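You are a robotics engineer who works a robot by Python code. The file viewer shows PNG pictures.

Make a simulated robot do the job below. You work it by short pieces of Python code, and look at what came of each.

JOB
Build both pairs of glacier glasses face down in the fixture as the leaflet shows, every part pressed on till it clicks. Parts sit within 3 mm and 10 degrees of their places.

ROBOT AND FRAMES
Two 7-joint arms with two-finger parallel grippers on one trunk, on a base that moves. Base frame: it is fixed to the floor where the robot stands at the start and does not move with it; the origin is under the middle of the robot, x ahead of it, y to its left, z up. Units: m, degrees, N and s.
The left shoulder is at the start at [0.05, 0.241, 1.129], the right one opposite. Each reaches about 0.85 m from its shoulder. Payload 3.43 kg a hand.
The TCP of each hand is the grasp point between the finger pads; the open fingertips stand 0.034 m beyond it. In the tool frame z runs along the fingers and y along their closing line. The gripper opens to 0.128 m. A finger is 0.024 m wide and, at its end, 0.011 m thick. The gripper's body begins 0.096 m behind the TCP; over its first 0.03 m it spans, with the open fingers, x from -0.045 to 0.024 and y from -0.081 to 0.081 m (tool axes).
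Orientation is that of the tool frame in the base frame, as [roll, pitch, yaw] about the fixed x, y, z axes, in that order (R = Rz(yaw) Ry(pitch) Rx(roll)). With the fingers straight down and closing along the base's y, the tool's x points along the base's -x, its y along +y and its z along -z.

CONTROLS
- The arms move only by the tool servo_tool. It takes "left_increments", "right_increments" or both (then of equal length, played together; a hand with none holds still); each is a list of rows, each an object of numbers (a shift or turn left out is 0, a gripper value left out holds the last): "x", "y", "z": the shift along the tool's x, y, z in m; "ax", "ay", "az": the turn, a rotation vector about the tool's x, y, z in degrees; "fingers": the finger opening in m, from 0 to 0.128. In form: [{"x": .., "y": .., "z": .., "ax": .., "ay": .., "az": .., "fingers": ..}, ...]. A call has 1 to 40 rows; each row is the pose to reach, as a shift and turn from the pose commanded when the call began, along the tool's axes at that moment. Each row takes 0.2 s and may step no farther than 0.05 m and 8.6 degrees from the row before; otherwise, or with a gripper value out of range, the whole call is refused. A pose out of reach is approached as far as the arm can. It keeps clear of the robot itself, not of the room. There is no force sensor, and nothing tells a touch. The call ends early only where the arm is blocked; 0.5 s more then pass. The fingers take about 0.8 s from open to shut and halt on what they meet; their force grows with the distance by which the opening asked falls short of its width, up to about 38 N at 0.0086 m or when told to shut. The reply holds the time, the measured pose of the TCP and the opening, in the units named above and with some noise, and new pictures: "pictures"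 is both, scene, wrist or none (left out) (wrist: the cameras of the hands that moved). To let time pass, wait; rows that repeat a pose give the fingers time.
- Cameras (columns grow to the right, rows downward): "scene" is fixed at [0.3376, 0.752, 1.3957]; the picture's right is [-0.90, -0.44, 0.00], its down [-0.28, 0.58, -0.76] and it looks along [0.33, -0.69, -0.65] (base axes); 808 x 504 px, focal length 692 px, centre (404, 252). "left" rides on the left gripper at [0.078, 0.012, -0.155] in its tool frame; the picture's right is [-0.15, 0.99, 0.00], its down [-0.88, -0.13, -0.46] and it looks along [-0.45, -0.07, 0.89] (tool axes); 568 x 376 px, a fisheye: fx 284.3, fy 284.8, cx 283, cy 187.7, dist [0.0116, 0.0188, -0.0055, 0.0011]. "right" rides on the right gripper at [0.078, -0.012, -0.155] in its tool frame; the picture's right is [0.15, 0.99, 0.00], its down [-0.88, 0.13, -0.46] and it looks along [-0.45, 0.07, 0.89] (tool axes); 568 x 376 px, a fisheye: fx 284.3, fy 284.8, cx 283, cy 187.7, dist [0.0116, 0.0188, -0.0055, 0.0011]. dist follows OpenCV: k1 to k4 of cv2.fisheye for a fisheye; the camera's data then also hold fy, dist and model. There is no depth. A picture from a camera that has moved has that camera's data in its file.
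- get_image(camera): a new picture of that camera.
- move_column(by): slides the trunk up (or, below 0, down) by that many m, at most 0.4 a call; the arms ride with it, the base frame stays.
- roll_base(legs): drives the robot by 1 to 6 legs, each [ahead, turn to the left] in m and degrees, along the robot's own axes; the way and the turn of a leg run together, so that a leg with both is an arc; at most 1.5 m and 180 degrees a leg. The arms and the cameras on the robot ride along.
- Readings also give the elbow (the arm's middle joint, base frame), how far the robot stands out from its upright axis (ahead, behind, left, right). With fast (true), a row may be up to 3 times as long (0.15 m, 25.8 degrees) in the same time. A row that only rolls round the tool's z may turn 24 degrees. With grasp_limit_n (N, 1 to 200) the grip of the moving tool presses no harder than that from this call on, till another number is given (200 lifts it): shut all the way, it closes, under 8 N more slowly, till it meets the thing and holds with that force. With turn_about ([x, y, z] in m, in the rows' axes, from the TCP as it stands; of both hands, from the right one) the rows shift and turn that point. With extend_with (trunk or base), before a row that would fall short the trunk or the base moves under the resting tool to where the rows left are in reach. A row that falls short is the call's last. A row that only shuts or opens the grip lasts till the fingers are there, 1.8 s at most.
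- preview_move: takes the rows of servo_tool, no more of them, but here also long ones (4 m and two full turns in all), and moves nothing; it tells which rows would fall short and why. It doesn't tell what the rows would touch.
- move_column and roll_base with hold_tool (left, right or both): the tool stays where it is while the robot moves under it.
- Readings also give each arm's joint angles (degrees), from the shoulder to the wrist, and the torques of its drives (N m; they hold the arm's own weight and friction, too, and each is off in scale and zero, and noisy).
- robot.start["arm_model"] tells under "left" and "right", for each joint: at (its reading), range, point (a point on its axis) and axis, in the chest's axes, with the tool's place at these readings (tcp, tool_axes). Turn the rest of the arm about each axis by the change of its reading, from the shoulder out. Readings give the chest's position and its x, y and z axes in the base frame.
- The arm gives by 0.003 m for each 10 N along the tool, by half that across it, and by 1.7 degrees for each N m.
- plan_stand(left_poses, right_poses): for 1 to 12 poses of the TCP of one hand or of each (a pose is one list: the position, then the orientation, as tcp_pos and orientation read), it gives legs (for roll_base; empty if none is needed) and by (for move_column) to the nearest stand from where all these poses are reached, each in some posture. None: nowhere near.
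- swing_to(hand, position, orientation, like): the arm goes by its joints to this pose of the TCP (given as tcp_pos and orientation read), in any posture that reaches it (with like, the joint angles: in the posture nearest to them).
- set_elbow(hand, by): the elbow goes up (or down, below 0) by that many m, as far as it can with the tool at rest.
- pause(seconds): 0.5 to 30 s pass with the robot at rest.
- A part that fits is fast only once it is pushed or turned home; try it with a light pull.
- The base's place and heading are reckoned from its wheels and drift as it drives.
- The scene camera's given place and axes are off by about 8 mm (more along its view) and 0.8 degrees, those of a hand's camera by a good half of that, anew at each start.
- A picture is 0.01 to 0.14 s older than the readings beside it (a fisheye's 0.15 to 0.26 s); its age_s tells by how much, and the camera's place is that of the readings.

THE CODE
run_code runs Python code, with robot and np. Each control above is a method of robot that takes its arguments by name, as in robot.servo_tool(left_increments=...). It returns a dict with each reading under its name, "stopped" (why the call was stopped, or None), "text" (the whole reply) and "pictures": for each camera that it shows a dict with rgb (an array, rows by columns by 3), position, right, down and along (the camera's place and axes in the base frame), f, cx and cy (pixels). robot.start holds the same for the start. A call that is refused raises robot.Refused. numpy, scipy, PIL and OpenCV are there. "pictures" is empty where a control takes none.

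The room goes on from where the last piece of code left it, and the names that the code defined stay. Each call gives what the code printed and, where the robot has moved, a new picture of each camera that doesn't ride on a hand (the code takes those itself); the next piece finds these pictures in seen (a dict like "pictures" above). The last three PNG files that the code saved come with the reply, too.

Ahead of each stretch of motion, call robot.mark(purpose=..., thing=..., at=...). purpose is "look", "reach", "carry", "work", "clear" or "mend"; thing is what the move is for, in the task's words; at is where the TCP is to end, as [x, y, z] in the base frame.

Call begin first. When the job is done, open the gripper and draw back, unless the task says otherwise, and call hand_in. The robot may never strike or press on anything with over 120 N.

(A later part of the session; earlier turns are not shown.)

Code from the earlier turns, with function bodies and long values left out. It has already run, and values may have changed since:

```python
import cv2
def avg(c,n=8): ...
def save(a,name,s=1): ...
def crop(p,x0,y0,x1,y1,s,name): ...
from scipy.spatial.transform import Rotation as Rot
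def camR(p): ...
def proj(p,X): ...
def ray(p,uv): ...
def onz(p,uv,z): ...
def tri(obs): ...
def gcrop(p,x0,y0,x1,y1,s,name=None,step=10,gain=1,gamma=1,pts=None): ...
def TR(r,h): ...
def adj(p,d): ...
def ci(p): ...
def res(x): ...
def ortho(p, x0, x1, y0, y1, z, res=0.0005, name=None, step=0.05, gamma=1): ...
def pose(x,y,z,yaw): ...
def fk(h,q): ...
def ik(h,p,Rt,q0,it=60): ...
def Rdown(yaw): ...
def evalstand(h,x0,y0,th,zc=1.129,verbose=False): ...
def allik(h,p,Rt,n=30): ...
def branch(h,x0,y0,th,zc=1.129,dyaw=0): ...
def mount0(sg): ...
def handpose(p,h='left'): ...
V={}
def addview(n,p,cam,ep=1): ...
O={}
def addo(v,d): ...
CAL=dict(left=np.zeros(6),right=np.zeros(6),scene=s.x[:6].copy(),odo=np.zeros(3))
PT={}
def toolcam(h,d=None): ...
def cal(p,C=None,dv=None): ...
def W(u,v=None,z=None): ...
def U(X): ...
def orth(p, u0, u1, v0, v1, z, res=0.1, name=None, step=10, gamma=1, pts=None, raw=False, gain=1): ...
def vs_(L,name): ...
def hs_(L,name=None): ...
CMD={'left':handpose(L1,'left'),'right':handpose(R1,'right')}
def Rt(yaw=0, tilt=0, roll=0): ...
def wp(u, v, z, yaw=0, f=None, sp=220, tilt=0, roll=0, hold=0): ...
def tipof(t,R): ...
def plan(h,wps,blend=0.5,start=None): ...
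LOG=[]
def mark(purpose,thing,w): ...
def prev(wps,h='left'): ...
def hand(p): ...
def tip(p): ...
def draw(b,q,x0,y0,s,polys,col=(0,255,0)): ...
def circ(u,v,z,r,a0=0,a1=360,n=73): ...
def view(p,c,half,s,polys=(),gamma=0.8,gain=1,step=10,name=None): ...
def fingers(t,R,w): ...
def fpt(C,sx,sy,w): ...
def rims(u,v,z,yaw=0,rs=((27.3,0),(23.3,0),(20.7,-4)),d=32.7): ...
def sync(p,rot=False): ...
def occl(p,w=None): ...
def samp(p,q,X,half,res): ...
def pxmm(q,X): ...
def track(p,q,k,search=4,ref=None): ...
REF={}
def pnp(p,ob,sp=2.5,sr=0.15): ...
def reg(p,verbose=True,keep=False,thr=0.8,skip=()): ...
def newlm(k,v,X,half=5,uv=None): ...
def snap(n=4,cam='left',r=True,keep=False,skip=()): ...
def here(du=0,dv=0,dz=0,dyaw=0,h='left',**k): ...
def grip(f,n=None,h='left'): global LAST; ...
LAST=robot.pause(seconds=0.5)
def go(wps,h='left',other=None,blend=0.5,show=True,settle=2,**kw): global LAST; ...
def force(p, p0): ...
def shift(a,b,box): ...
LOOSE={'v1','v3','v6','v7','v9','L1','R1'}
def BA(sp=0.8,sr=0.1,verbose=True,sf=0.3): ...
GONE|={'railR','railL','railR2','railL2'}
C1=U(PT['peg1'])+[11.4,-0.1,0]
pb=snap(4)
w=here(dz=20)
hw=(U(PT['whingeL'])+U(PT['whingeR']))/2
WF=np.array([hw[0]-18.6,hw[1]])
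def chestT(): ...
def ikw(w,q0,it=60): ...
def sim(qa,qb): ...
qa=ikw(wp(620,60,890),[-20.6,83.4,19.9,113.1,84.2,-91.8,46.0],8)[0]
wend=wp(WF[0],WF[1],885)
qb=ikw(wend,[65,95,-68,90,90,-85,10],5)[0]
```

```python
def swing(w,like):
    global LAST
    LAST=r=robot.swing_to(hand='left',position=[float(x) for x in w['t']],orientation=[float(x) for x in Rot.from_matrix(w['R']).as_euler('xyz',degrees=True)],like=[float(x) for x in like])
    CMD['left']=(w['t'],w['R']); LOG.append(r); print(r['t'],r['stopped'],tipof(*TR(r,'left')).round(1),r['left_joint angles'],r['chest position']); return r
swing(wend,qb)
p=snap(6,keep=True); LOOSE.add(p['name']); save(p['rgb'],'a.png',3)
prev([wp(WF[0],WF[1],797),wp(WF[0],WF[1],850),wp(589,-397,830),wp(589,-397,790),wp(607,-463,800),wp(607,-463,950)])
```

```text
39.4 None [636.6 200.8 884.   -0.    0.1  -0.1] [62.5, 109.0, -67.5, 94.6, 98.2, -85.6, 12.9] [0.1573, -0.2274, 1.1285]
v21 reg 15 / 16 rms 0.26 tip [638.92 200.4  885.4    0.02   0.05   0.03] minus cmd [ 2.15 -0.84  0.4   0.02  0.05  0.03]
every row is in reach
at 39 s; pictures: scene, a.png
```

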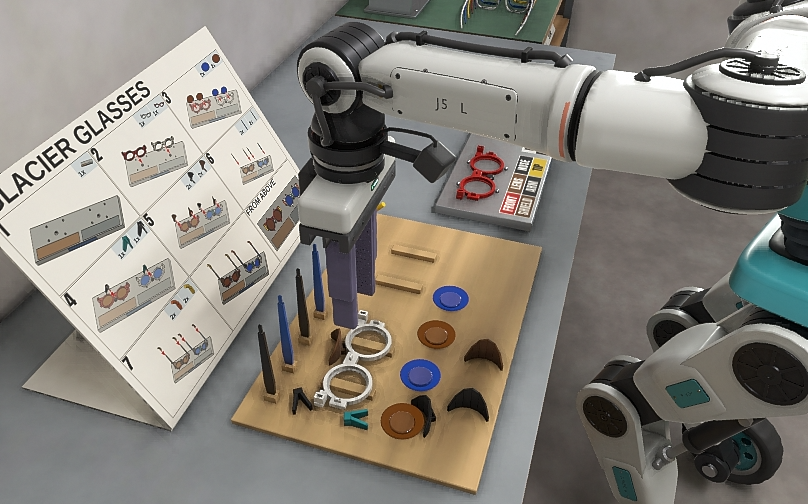

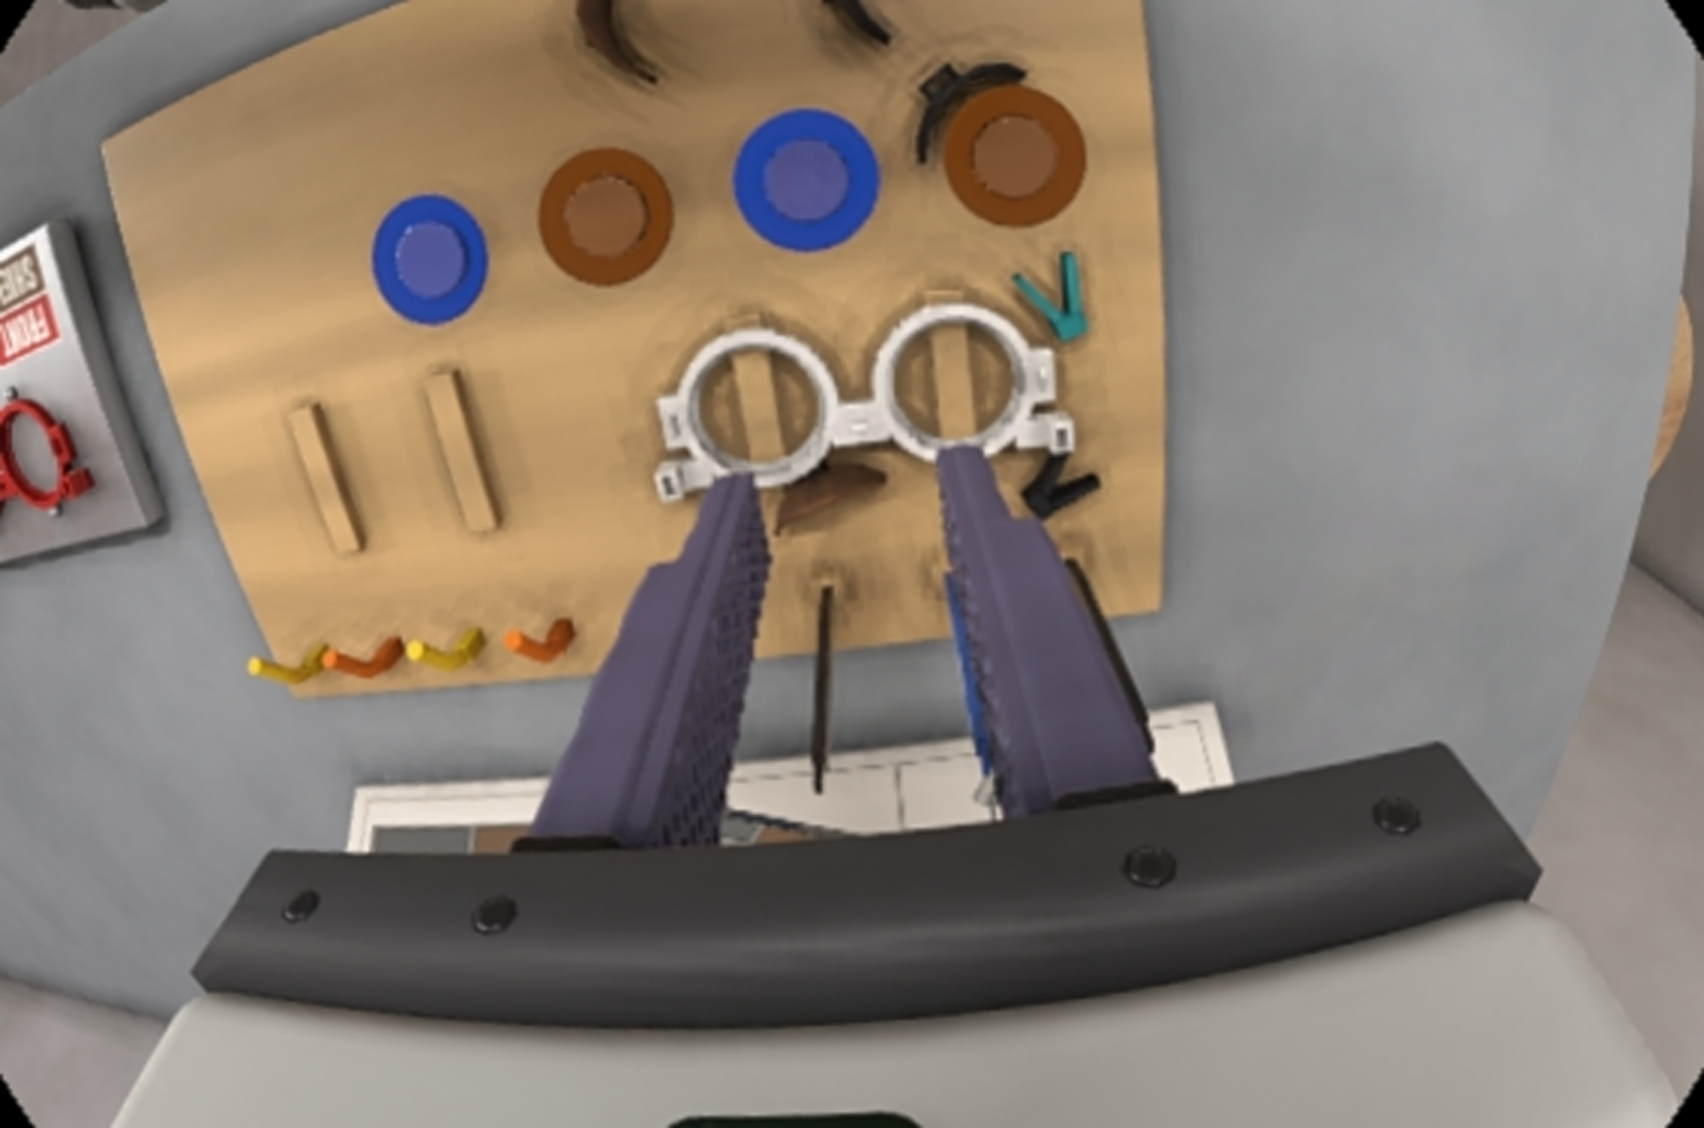

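```python
gcrop(p,210,75,380,190,10,'a.png',10,gamma=0.6)
S5=snap(8,'scene')
gcrop(V['S'],280,300,440,445,10,'b.png',10,gamma=0.6)
gcrop(p,180,0,370,90,9,'c.png',10,gamma=0.5);
```

```text
at 39 s; pictures: a.png, b.png, c.png
```

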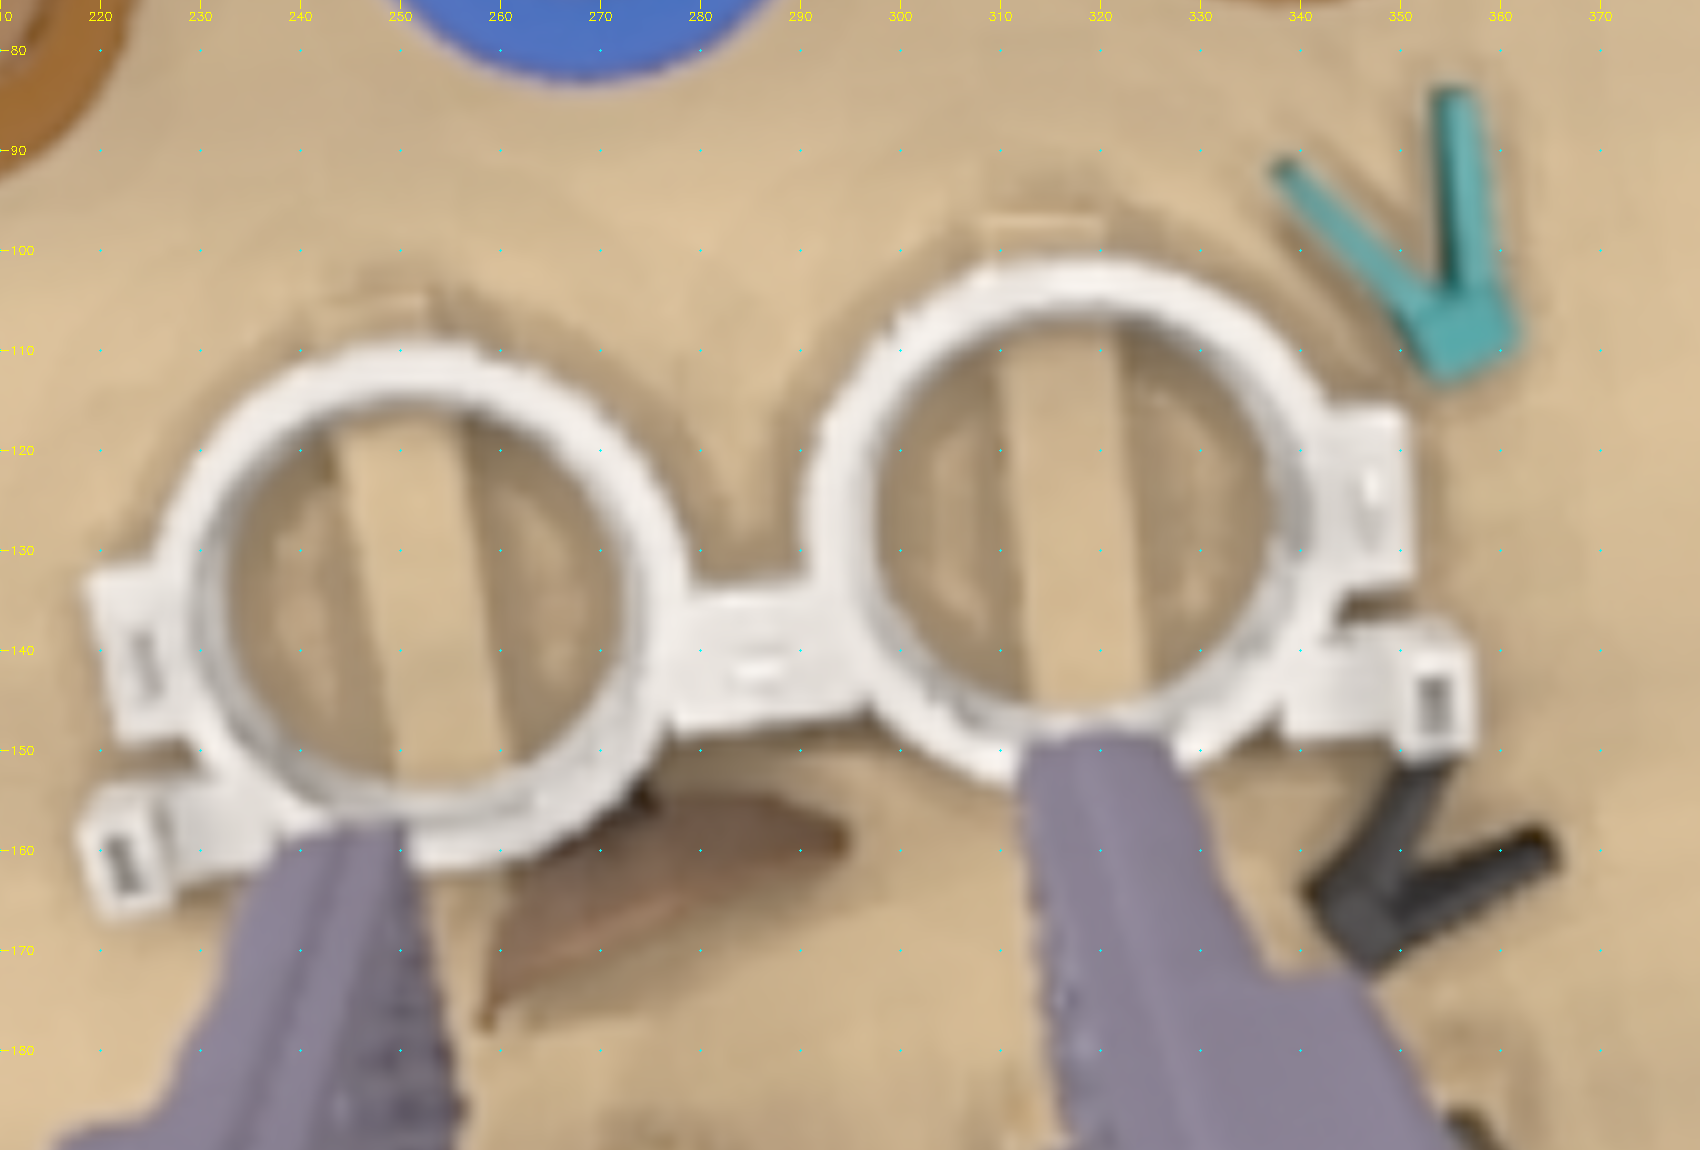

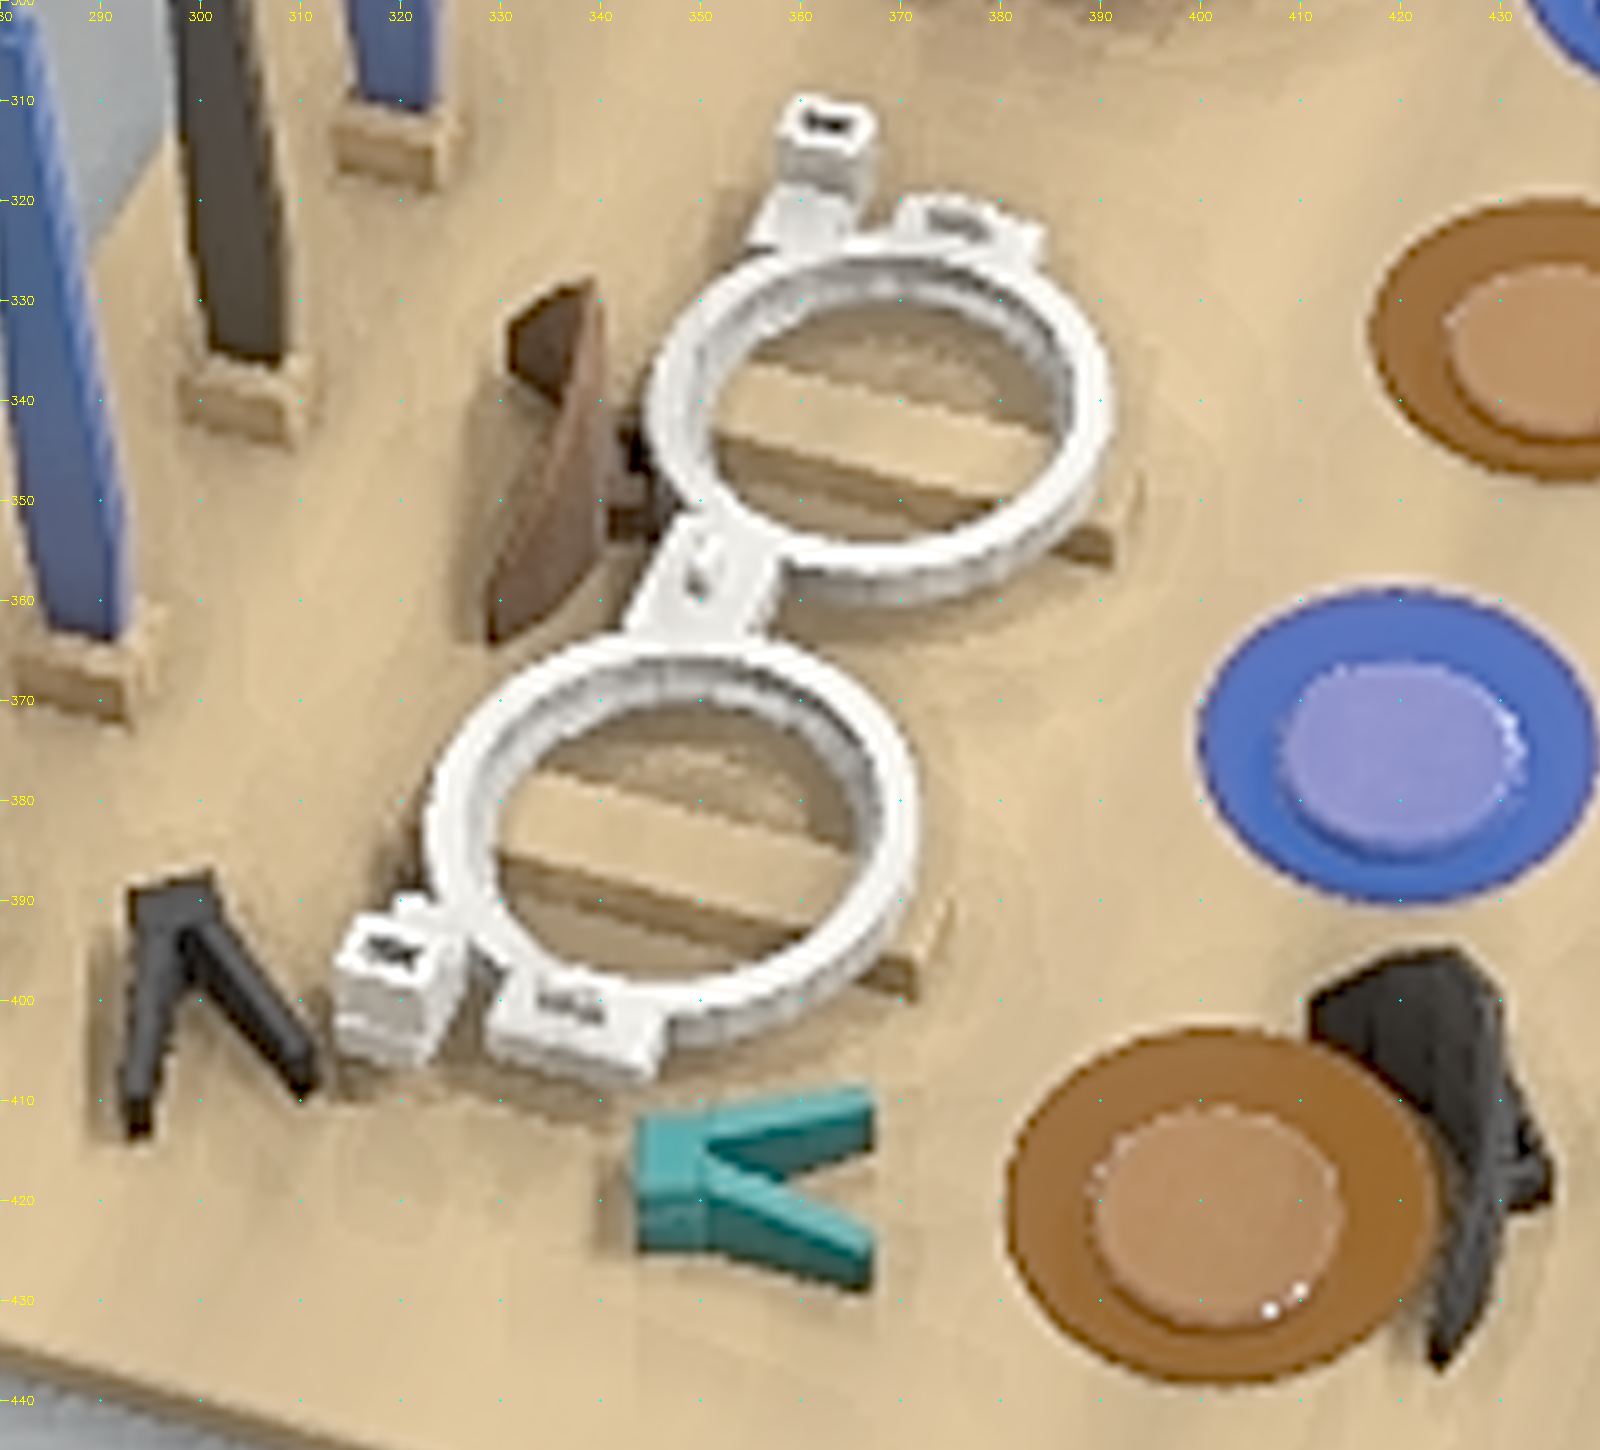

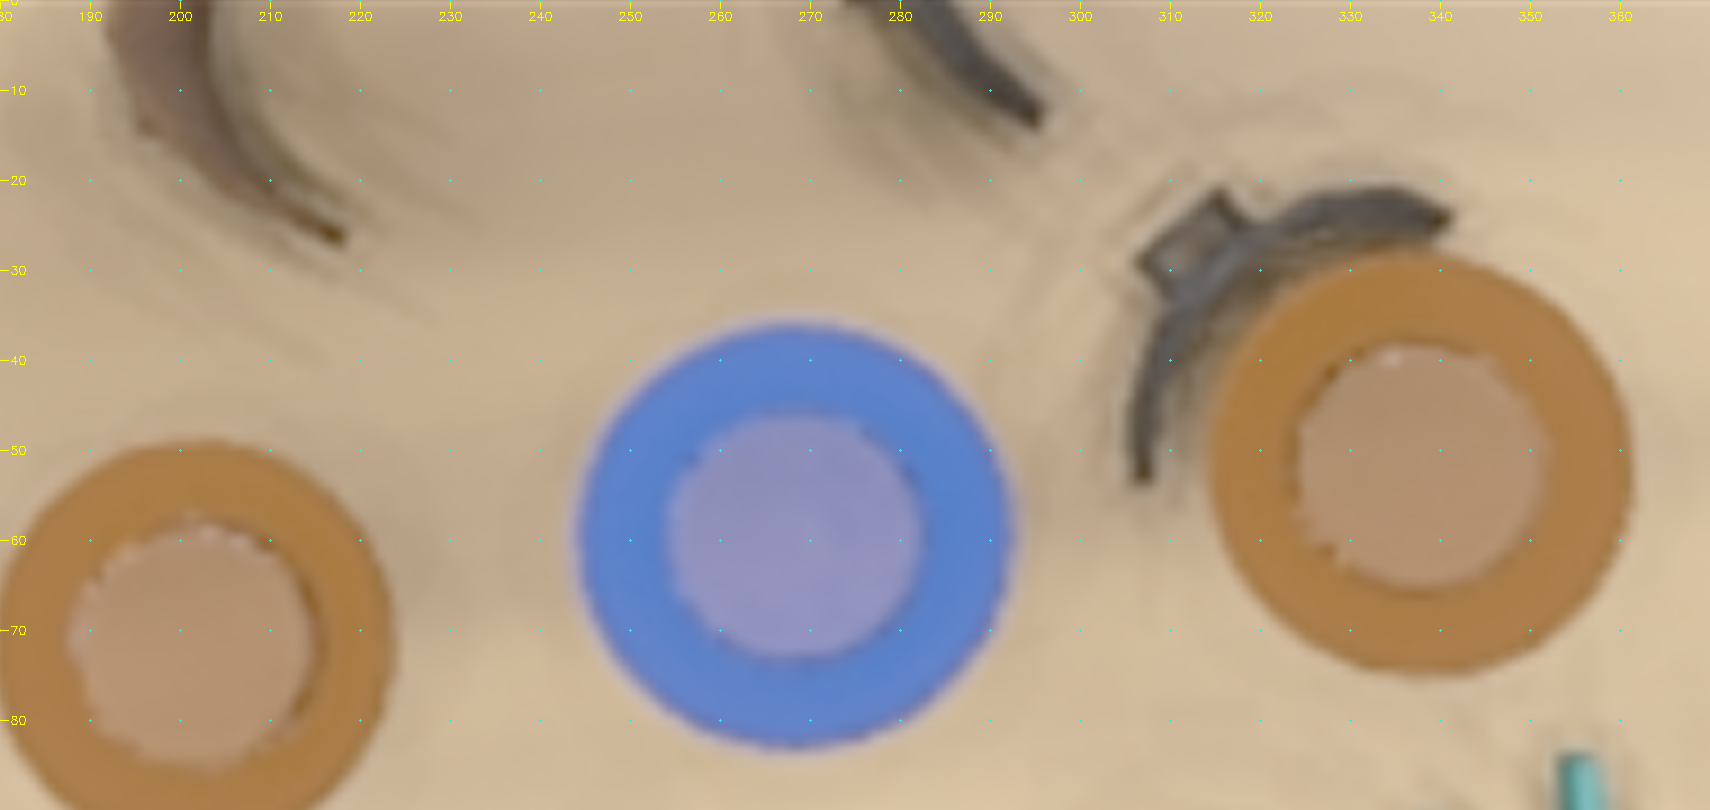

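```python
DF=dict(d=32.85,Ro=27.1,Rw=22.9)
print(p['raw'])
hw=(U(PT['whingeL'])+U(PT['whingeR']))/2
M=rims(hw[0]-18.6,hw[1],799.4,0.2,rs=((27.1,0),(22.9,0),(20,-3.5)),d=32.85)
sync(p)
w=wp(hw[0]-18.6,hw[1],797,0.1,sp=40); mark("reach","white front",w)
go([wp(hw[0]-18.6,hw[1],815,0.1,sp=150),w],blend=0.4,settle=3)
p=snap(6,keep=True); print(p['raw'])
vs_([view(V['v21'],hw-[15,0,9],(80,40),9,M),view(p,hw-[15,0,9],(100,50),8,M)],'a.png')
```

```text
[637.8104 201.6663 884.1357  -0.0445   0.1102  -0.164 ]
t 41.5 rows 10 cmd [636.8 201.2 797.    0.1] read [633.5 201.7 797.7  -0. ] w 0.0419 q [58, 106, -79, 94, 97, -70, 13] chest 1.1285
v23 reg 5 / 5 rms 0.08 tip [635.38 200.74 797.01  -0.05   0.12  -0.19] minus cmd [-1.39 -0.5   0.01 -0.15  0.12 -0.19]
[636.244  201.2573 797.0395   0.0057   0.1172  -0.194 ]
at 42 s; pictures: scene, a.png
```

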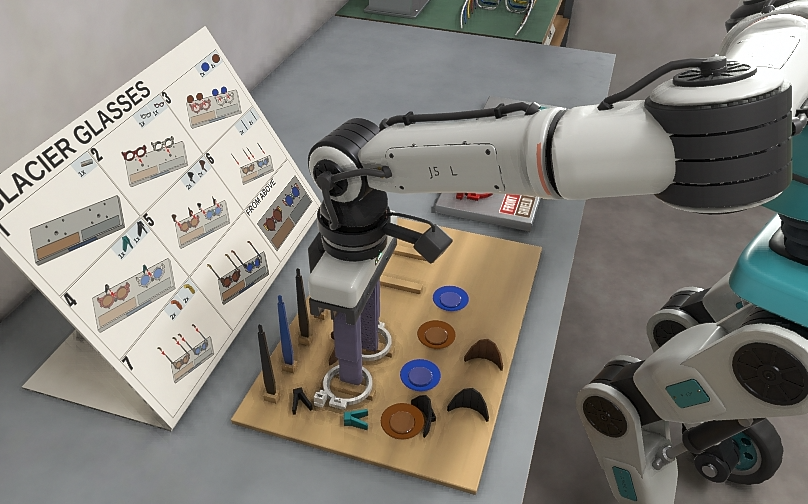

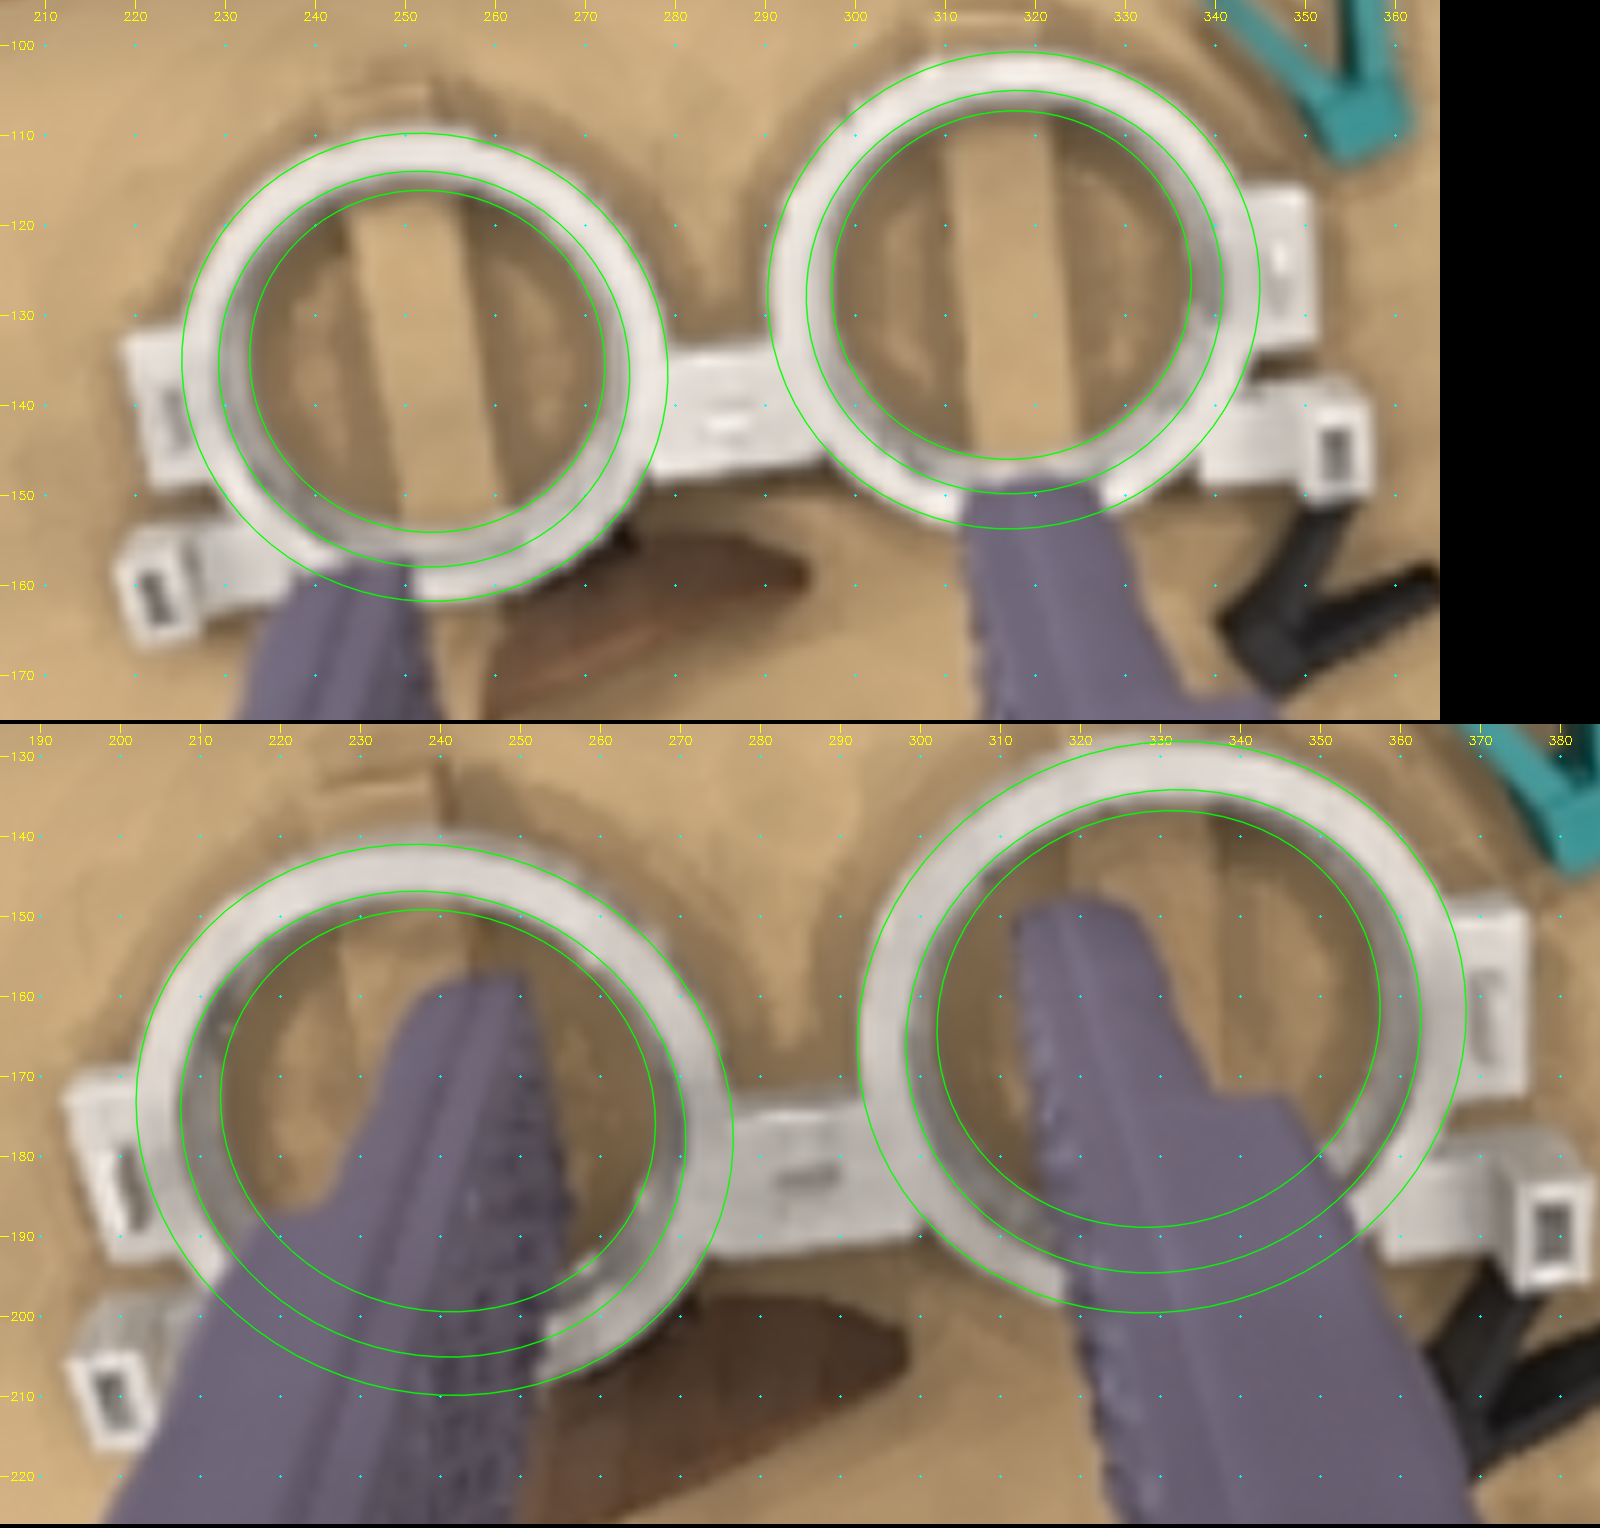

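```python
grip(0,25); GONE|={'whingeL','whingeR'}
PG=snap(4); sync(PG)
C2=U(PT['peg2'])+[11.4,0,0]
w=wp(C2[0],C2[1],808,0,sp=60); mark("carry","white front",w)
go([here(dz=38,sp=90),wp(C2[0],C2[1],832,0),w],settle=3)
p=snap(6,keep=True); print(p['raw']); save(p['rgb'],'a.png',3)
```

```text
t 42.9 w 0.0251 
v24 reg 5 / 5 rms 0.15 tip [635.34 200.76 797.89  -0.03   0.34  -0.32] minus cmd [-1.43 -0.48  0.89 -0.13  0.34 -0.32]
t 47.8 rows 24 cmd [ 589.  -397.5  808.    -0. ] read [ 587.4 -395.8  807.8    0.3] w 0.0249 q [72, 20, -75, 87, 73, -98, 90] chest 1.1283
v25 reg 51 / 57 rms 0.22 tip [ 589.93 -395.75  809.14    0.11   -0.03   -0.04] minus cmd [ 0.93  1.79  1.14  0.11 -0.03 -0.04]
[ 588.5181 -396.2795  808.5295    0.1484   -0.0592   -0.0321]
at 48 s; pictures: scene, a.png
```

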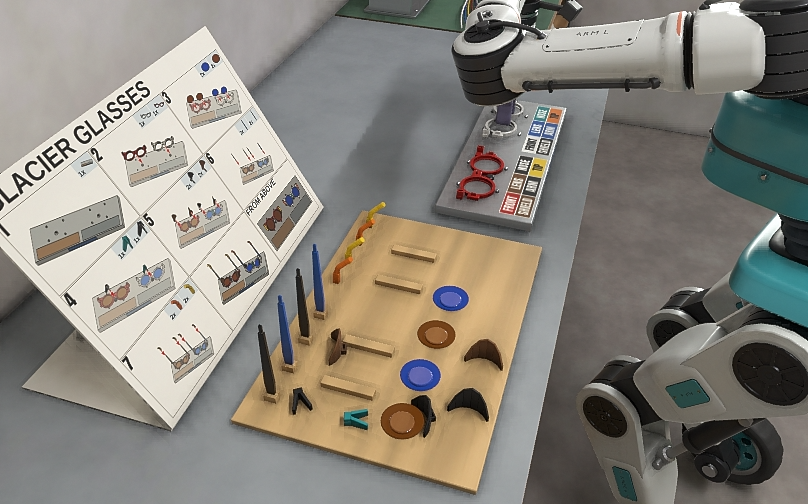

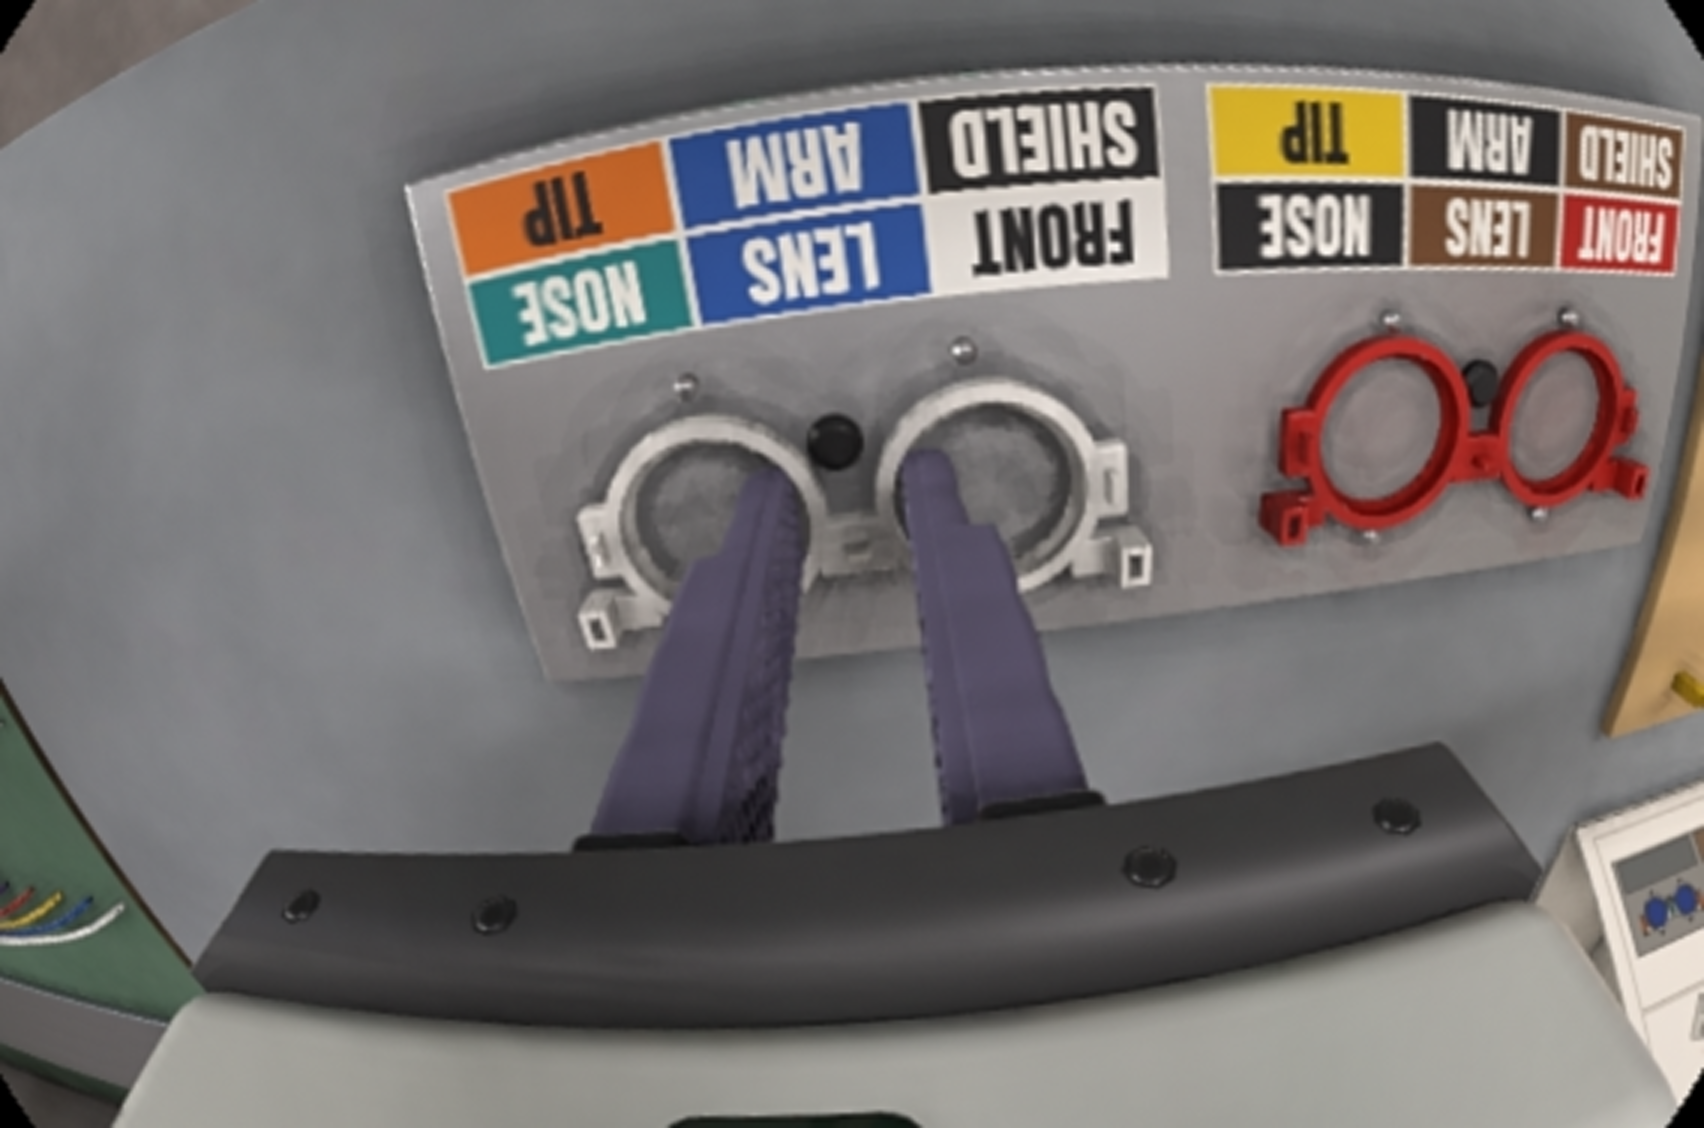

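```python
def upref(p):
    for k in list(O):
        if k.startswith('lab') and p['name'] in O[k] and pxmm(cal(p),PT[k])<0.9*pxmm(cal(V[REF[k]]),PT[k]): REF[k]=p['name']
upref(p); BA(verbose=False); print({k:v.round(2) for k,v in CAL.items()})
print({k:U(PT[k]).round(1) for k in ['peg1','peg2','A1','B1','A2','B2','fix_nl','tray_nr','railR']},tip(p))
C2=U(PT['peg2'])+[11.4,0,0]
sync(p)
w=wp(C2[0],C2[1],789,0,sp=25); mark("work","white front: press home",w)
go([wp(C2[0],C2[1],806,0,sp=10),wp(C2[0],C2[1],801,0,sp=20),w],blend=0.2); pa=snap(4); print(force(pa,p))
w=wp(C2[0],C2[1],803,0,sp=25); mark("work","white front: light pull",w)
go([w],blend=0.2,grasp_limit_n=1.5,settle=2); pb=snap(4); print(force(pb,p))
vs_([view(x,(283,160),(100,50),7) for x in(pa,pb)],'a.png')
```

```text
{'left': array([ 0.79, -1.42,  3.95,  0.13, -0.24, -0.75]), 'right': array([-2.7 ,  1.99, -0.34,  0.14, -0.03, -0.02]), 'scene': array([ 9.11, -3.41,  1.63,  0.71,  0.39, -0.76]), 'odo': array([-4.78, -2.36, -0.21]), 'fing': array([ 0.33, 11.39, 33.98])}
{'peg1': array([ 577.5, -218.3,  797.5]), 'peg2': array([ 577.2, -397.7,  797.5]), 'A1': array([ 544.4, -135.2,  796.5]), 'B1': array([ 543.8, -301.1,  796.7]), 'A2': array([ 544.5, -313.7,  796.8]), 'B2': array([ 543.6, -481.6,  796.7]), 'fix_nl': array([ 495. , -123.8,  795.7]), 'tray_nr': array([472.6, -88.6, 785.5]), 'railR': array([606.3,  -5.4, 793.6])} [ 589.4673 -396.0329  808.8876    0.1174   -0.0269   -0.0608]
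t 49.7 rows 9 cmd [ 588.6 -397.7  789.    -0. ] read [ 587.4 -397.6  799.2   -0. ] w 0.0249 q [71, 19, -75, 86, 72, -97, 89] chest 1.1288
v26 reg 48 / 54 rms 0.17 tip [ 588.82 -398.13  800.39   -0.07   -0.13   -0.07] minus cmd [ 0.18 -0.44 11.39 -0.07 -0.13 -0.07]
[  2.1  -2.3 -21.1]
t 51.0 rows 6 cmd [ 588.6 -397.7  803.    -0. ] read [ 586.1 -397.   800.6   -0.1] w 0.0252 q [71, 19, -75, 87, 72, -98, 90] chest 1.1292
v27 reg 49 / 55 rms 0.15 tip [ 588.98 -397.83  801.3    -0.14   -0.05   -0.06] minus cmd [ 0.33 -0.15 -1.7  -0.14 -0.05 -0.06]
[ 0.2 -0.7  0.6]
at 51 s; pictures: scene, a.png
```

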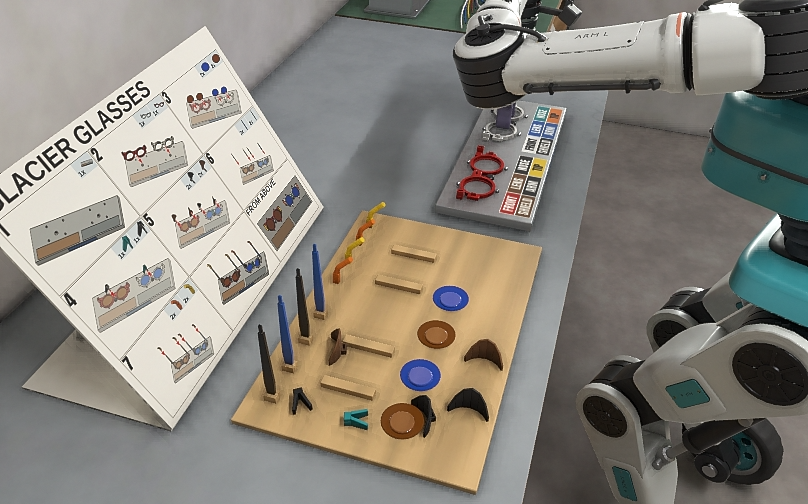

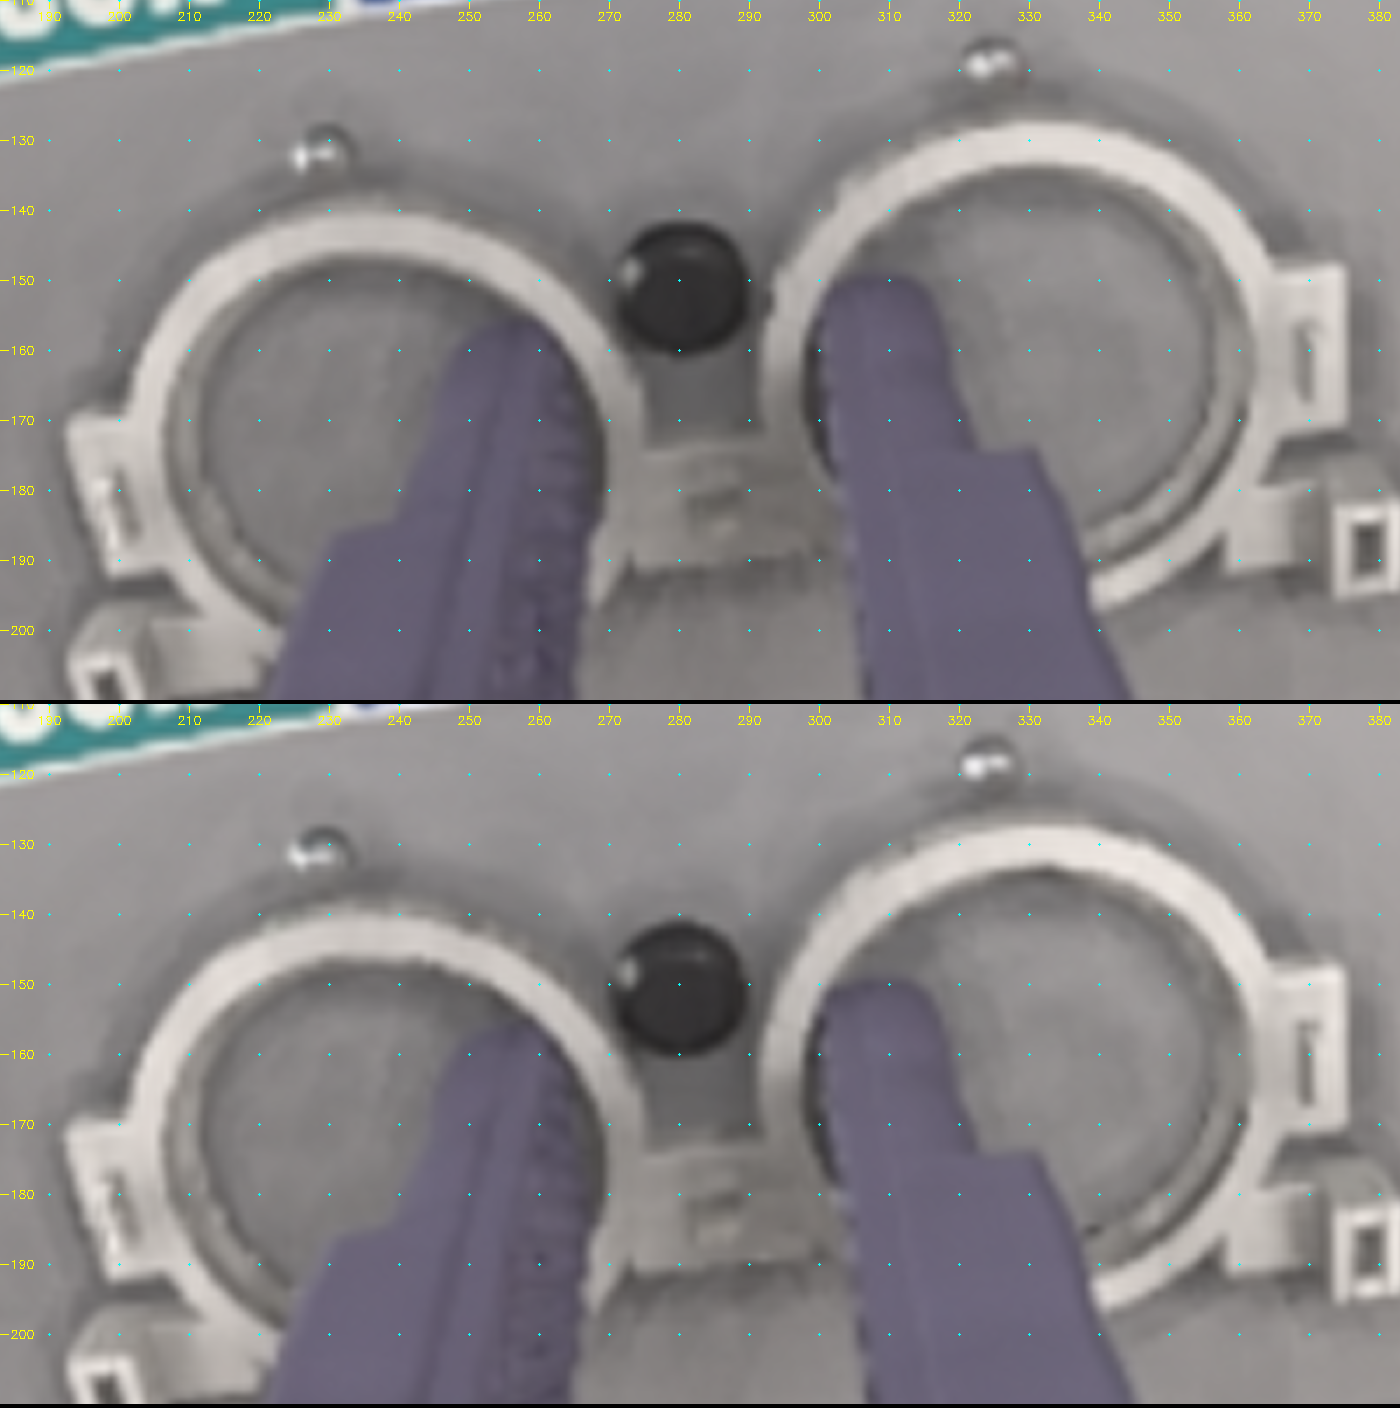

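```python
def shiftg(a,b,box):
    x0,y0,x1,y1=box; A=a['rgb'][y0:y1,x0:x1].mean(-1).astype(np.float32); B=b['rgb'][y0:y1,x0:x1].mean(-1).astype(np.float32)
    Wm=np.eye(2,3,dtype=np.float32); cc,Wm=cv2.findTransformECC(A,B,Wm,cv2.MOTION_TRANSLATION); return Wm[:,2].round(2)
BX=[(188,196,210,220),(368,176,390,200)]
print([shiftg(pa,pb,b) for b in BX])
go([here(dz=2,sp=20)],blend=0.2); pc2=snap(4); print(force(pc2,p),[shiftg(pa,pc2,b) for b in BX])
```

```text
[array([0.07, 0.  ], dtype=float32), array([ 0.12, -0.22], dtype=float32)]
t 51.9 rows 4 cmd [ 588.6 -397.7  805.    -0. ] read [ 587.2 -399.2  803.5   -0.1] w 0.0253 q [72, 19, -75, 87, 72, -98, 90] chest 1.1292
v28 reg 49 / 55 rms 0.12 tip [ 589.02 -398.98  803.37   -0.15   -0.08   -0.05] minus cmd [ 0.38 -1.3  -1.63 -0.15 -0.08 -0.05]
[-0.2 -0.5 -1.5] [array([ 0.04, -0.16], dtype=float32), array([ 0.08, -0.23], dtype=float32)]
at 52 s; pictures: scene
```

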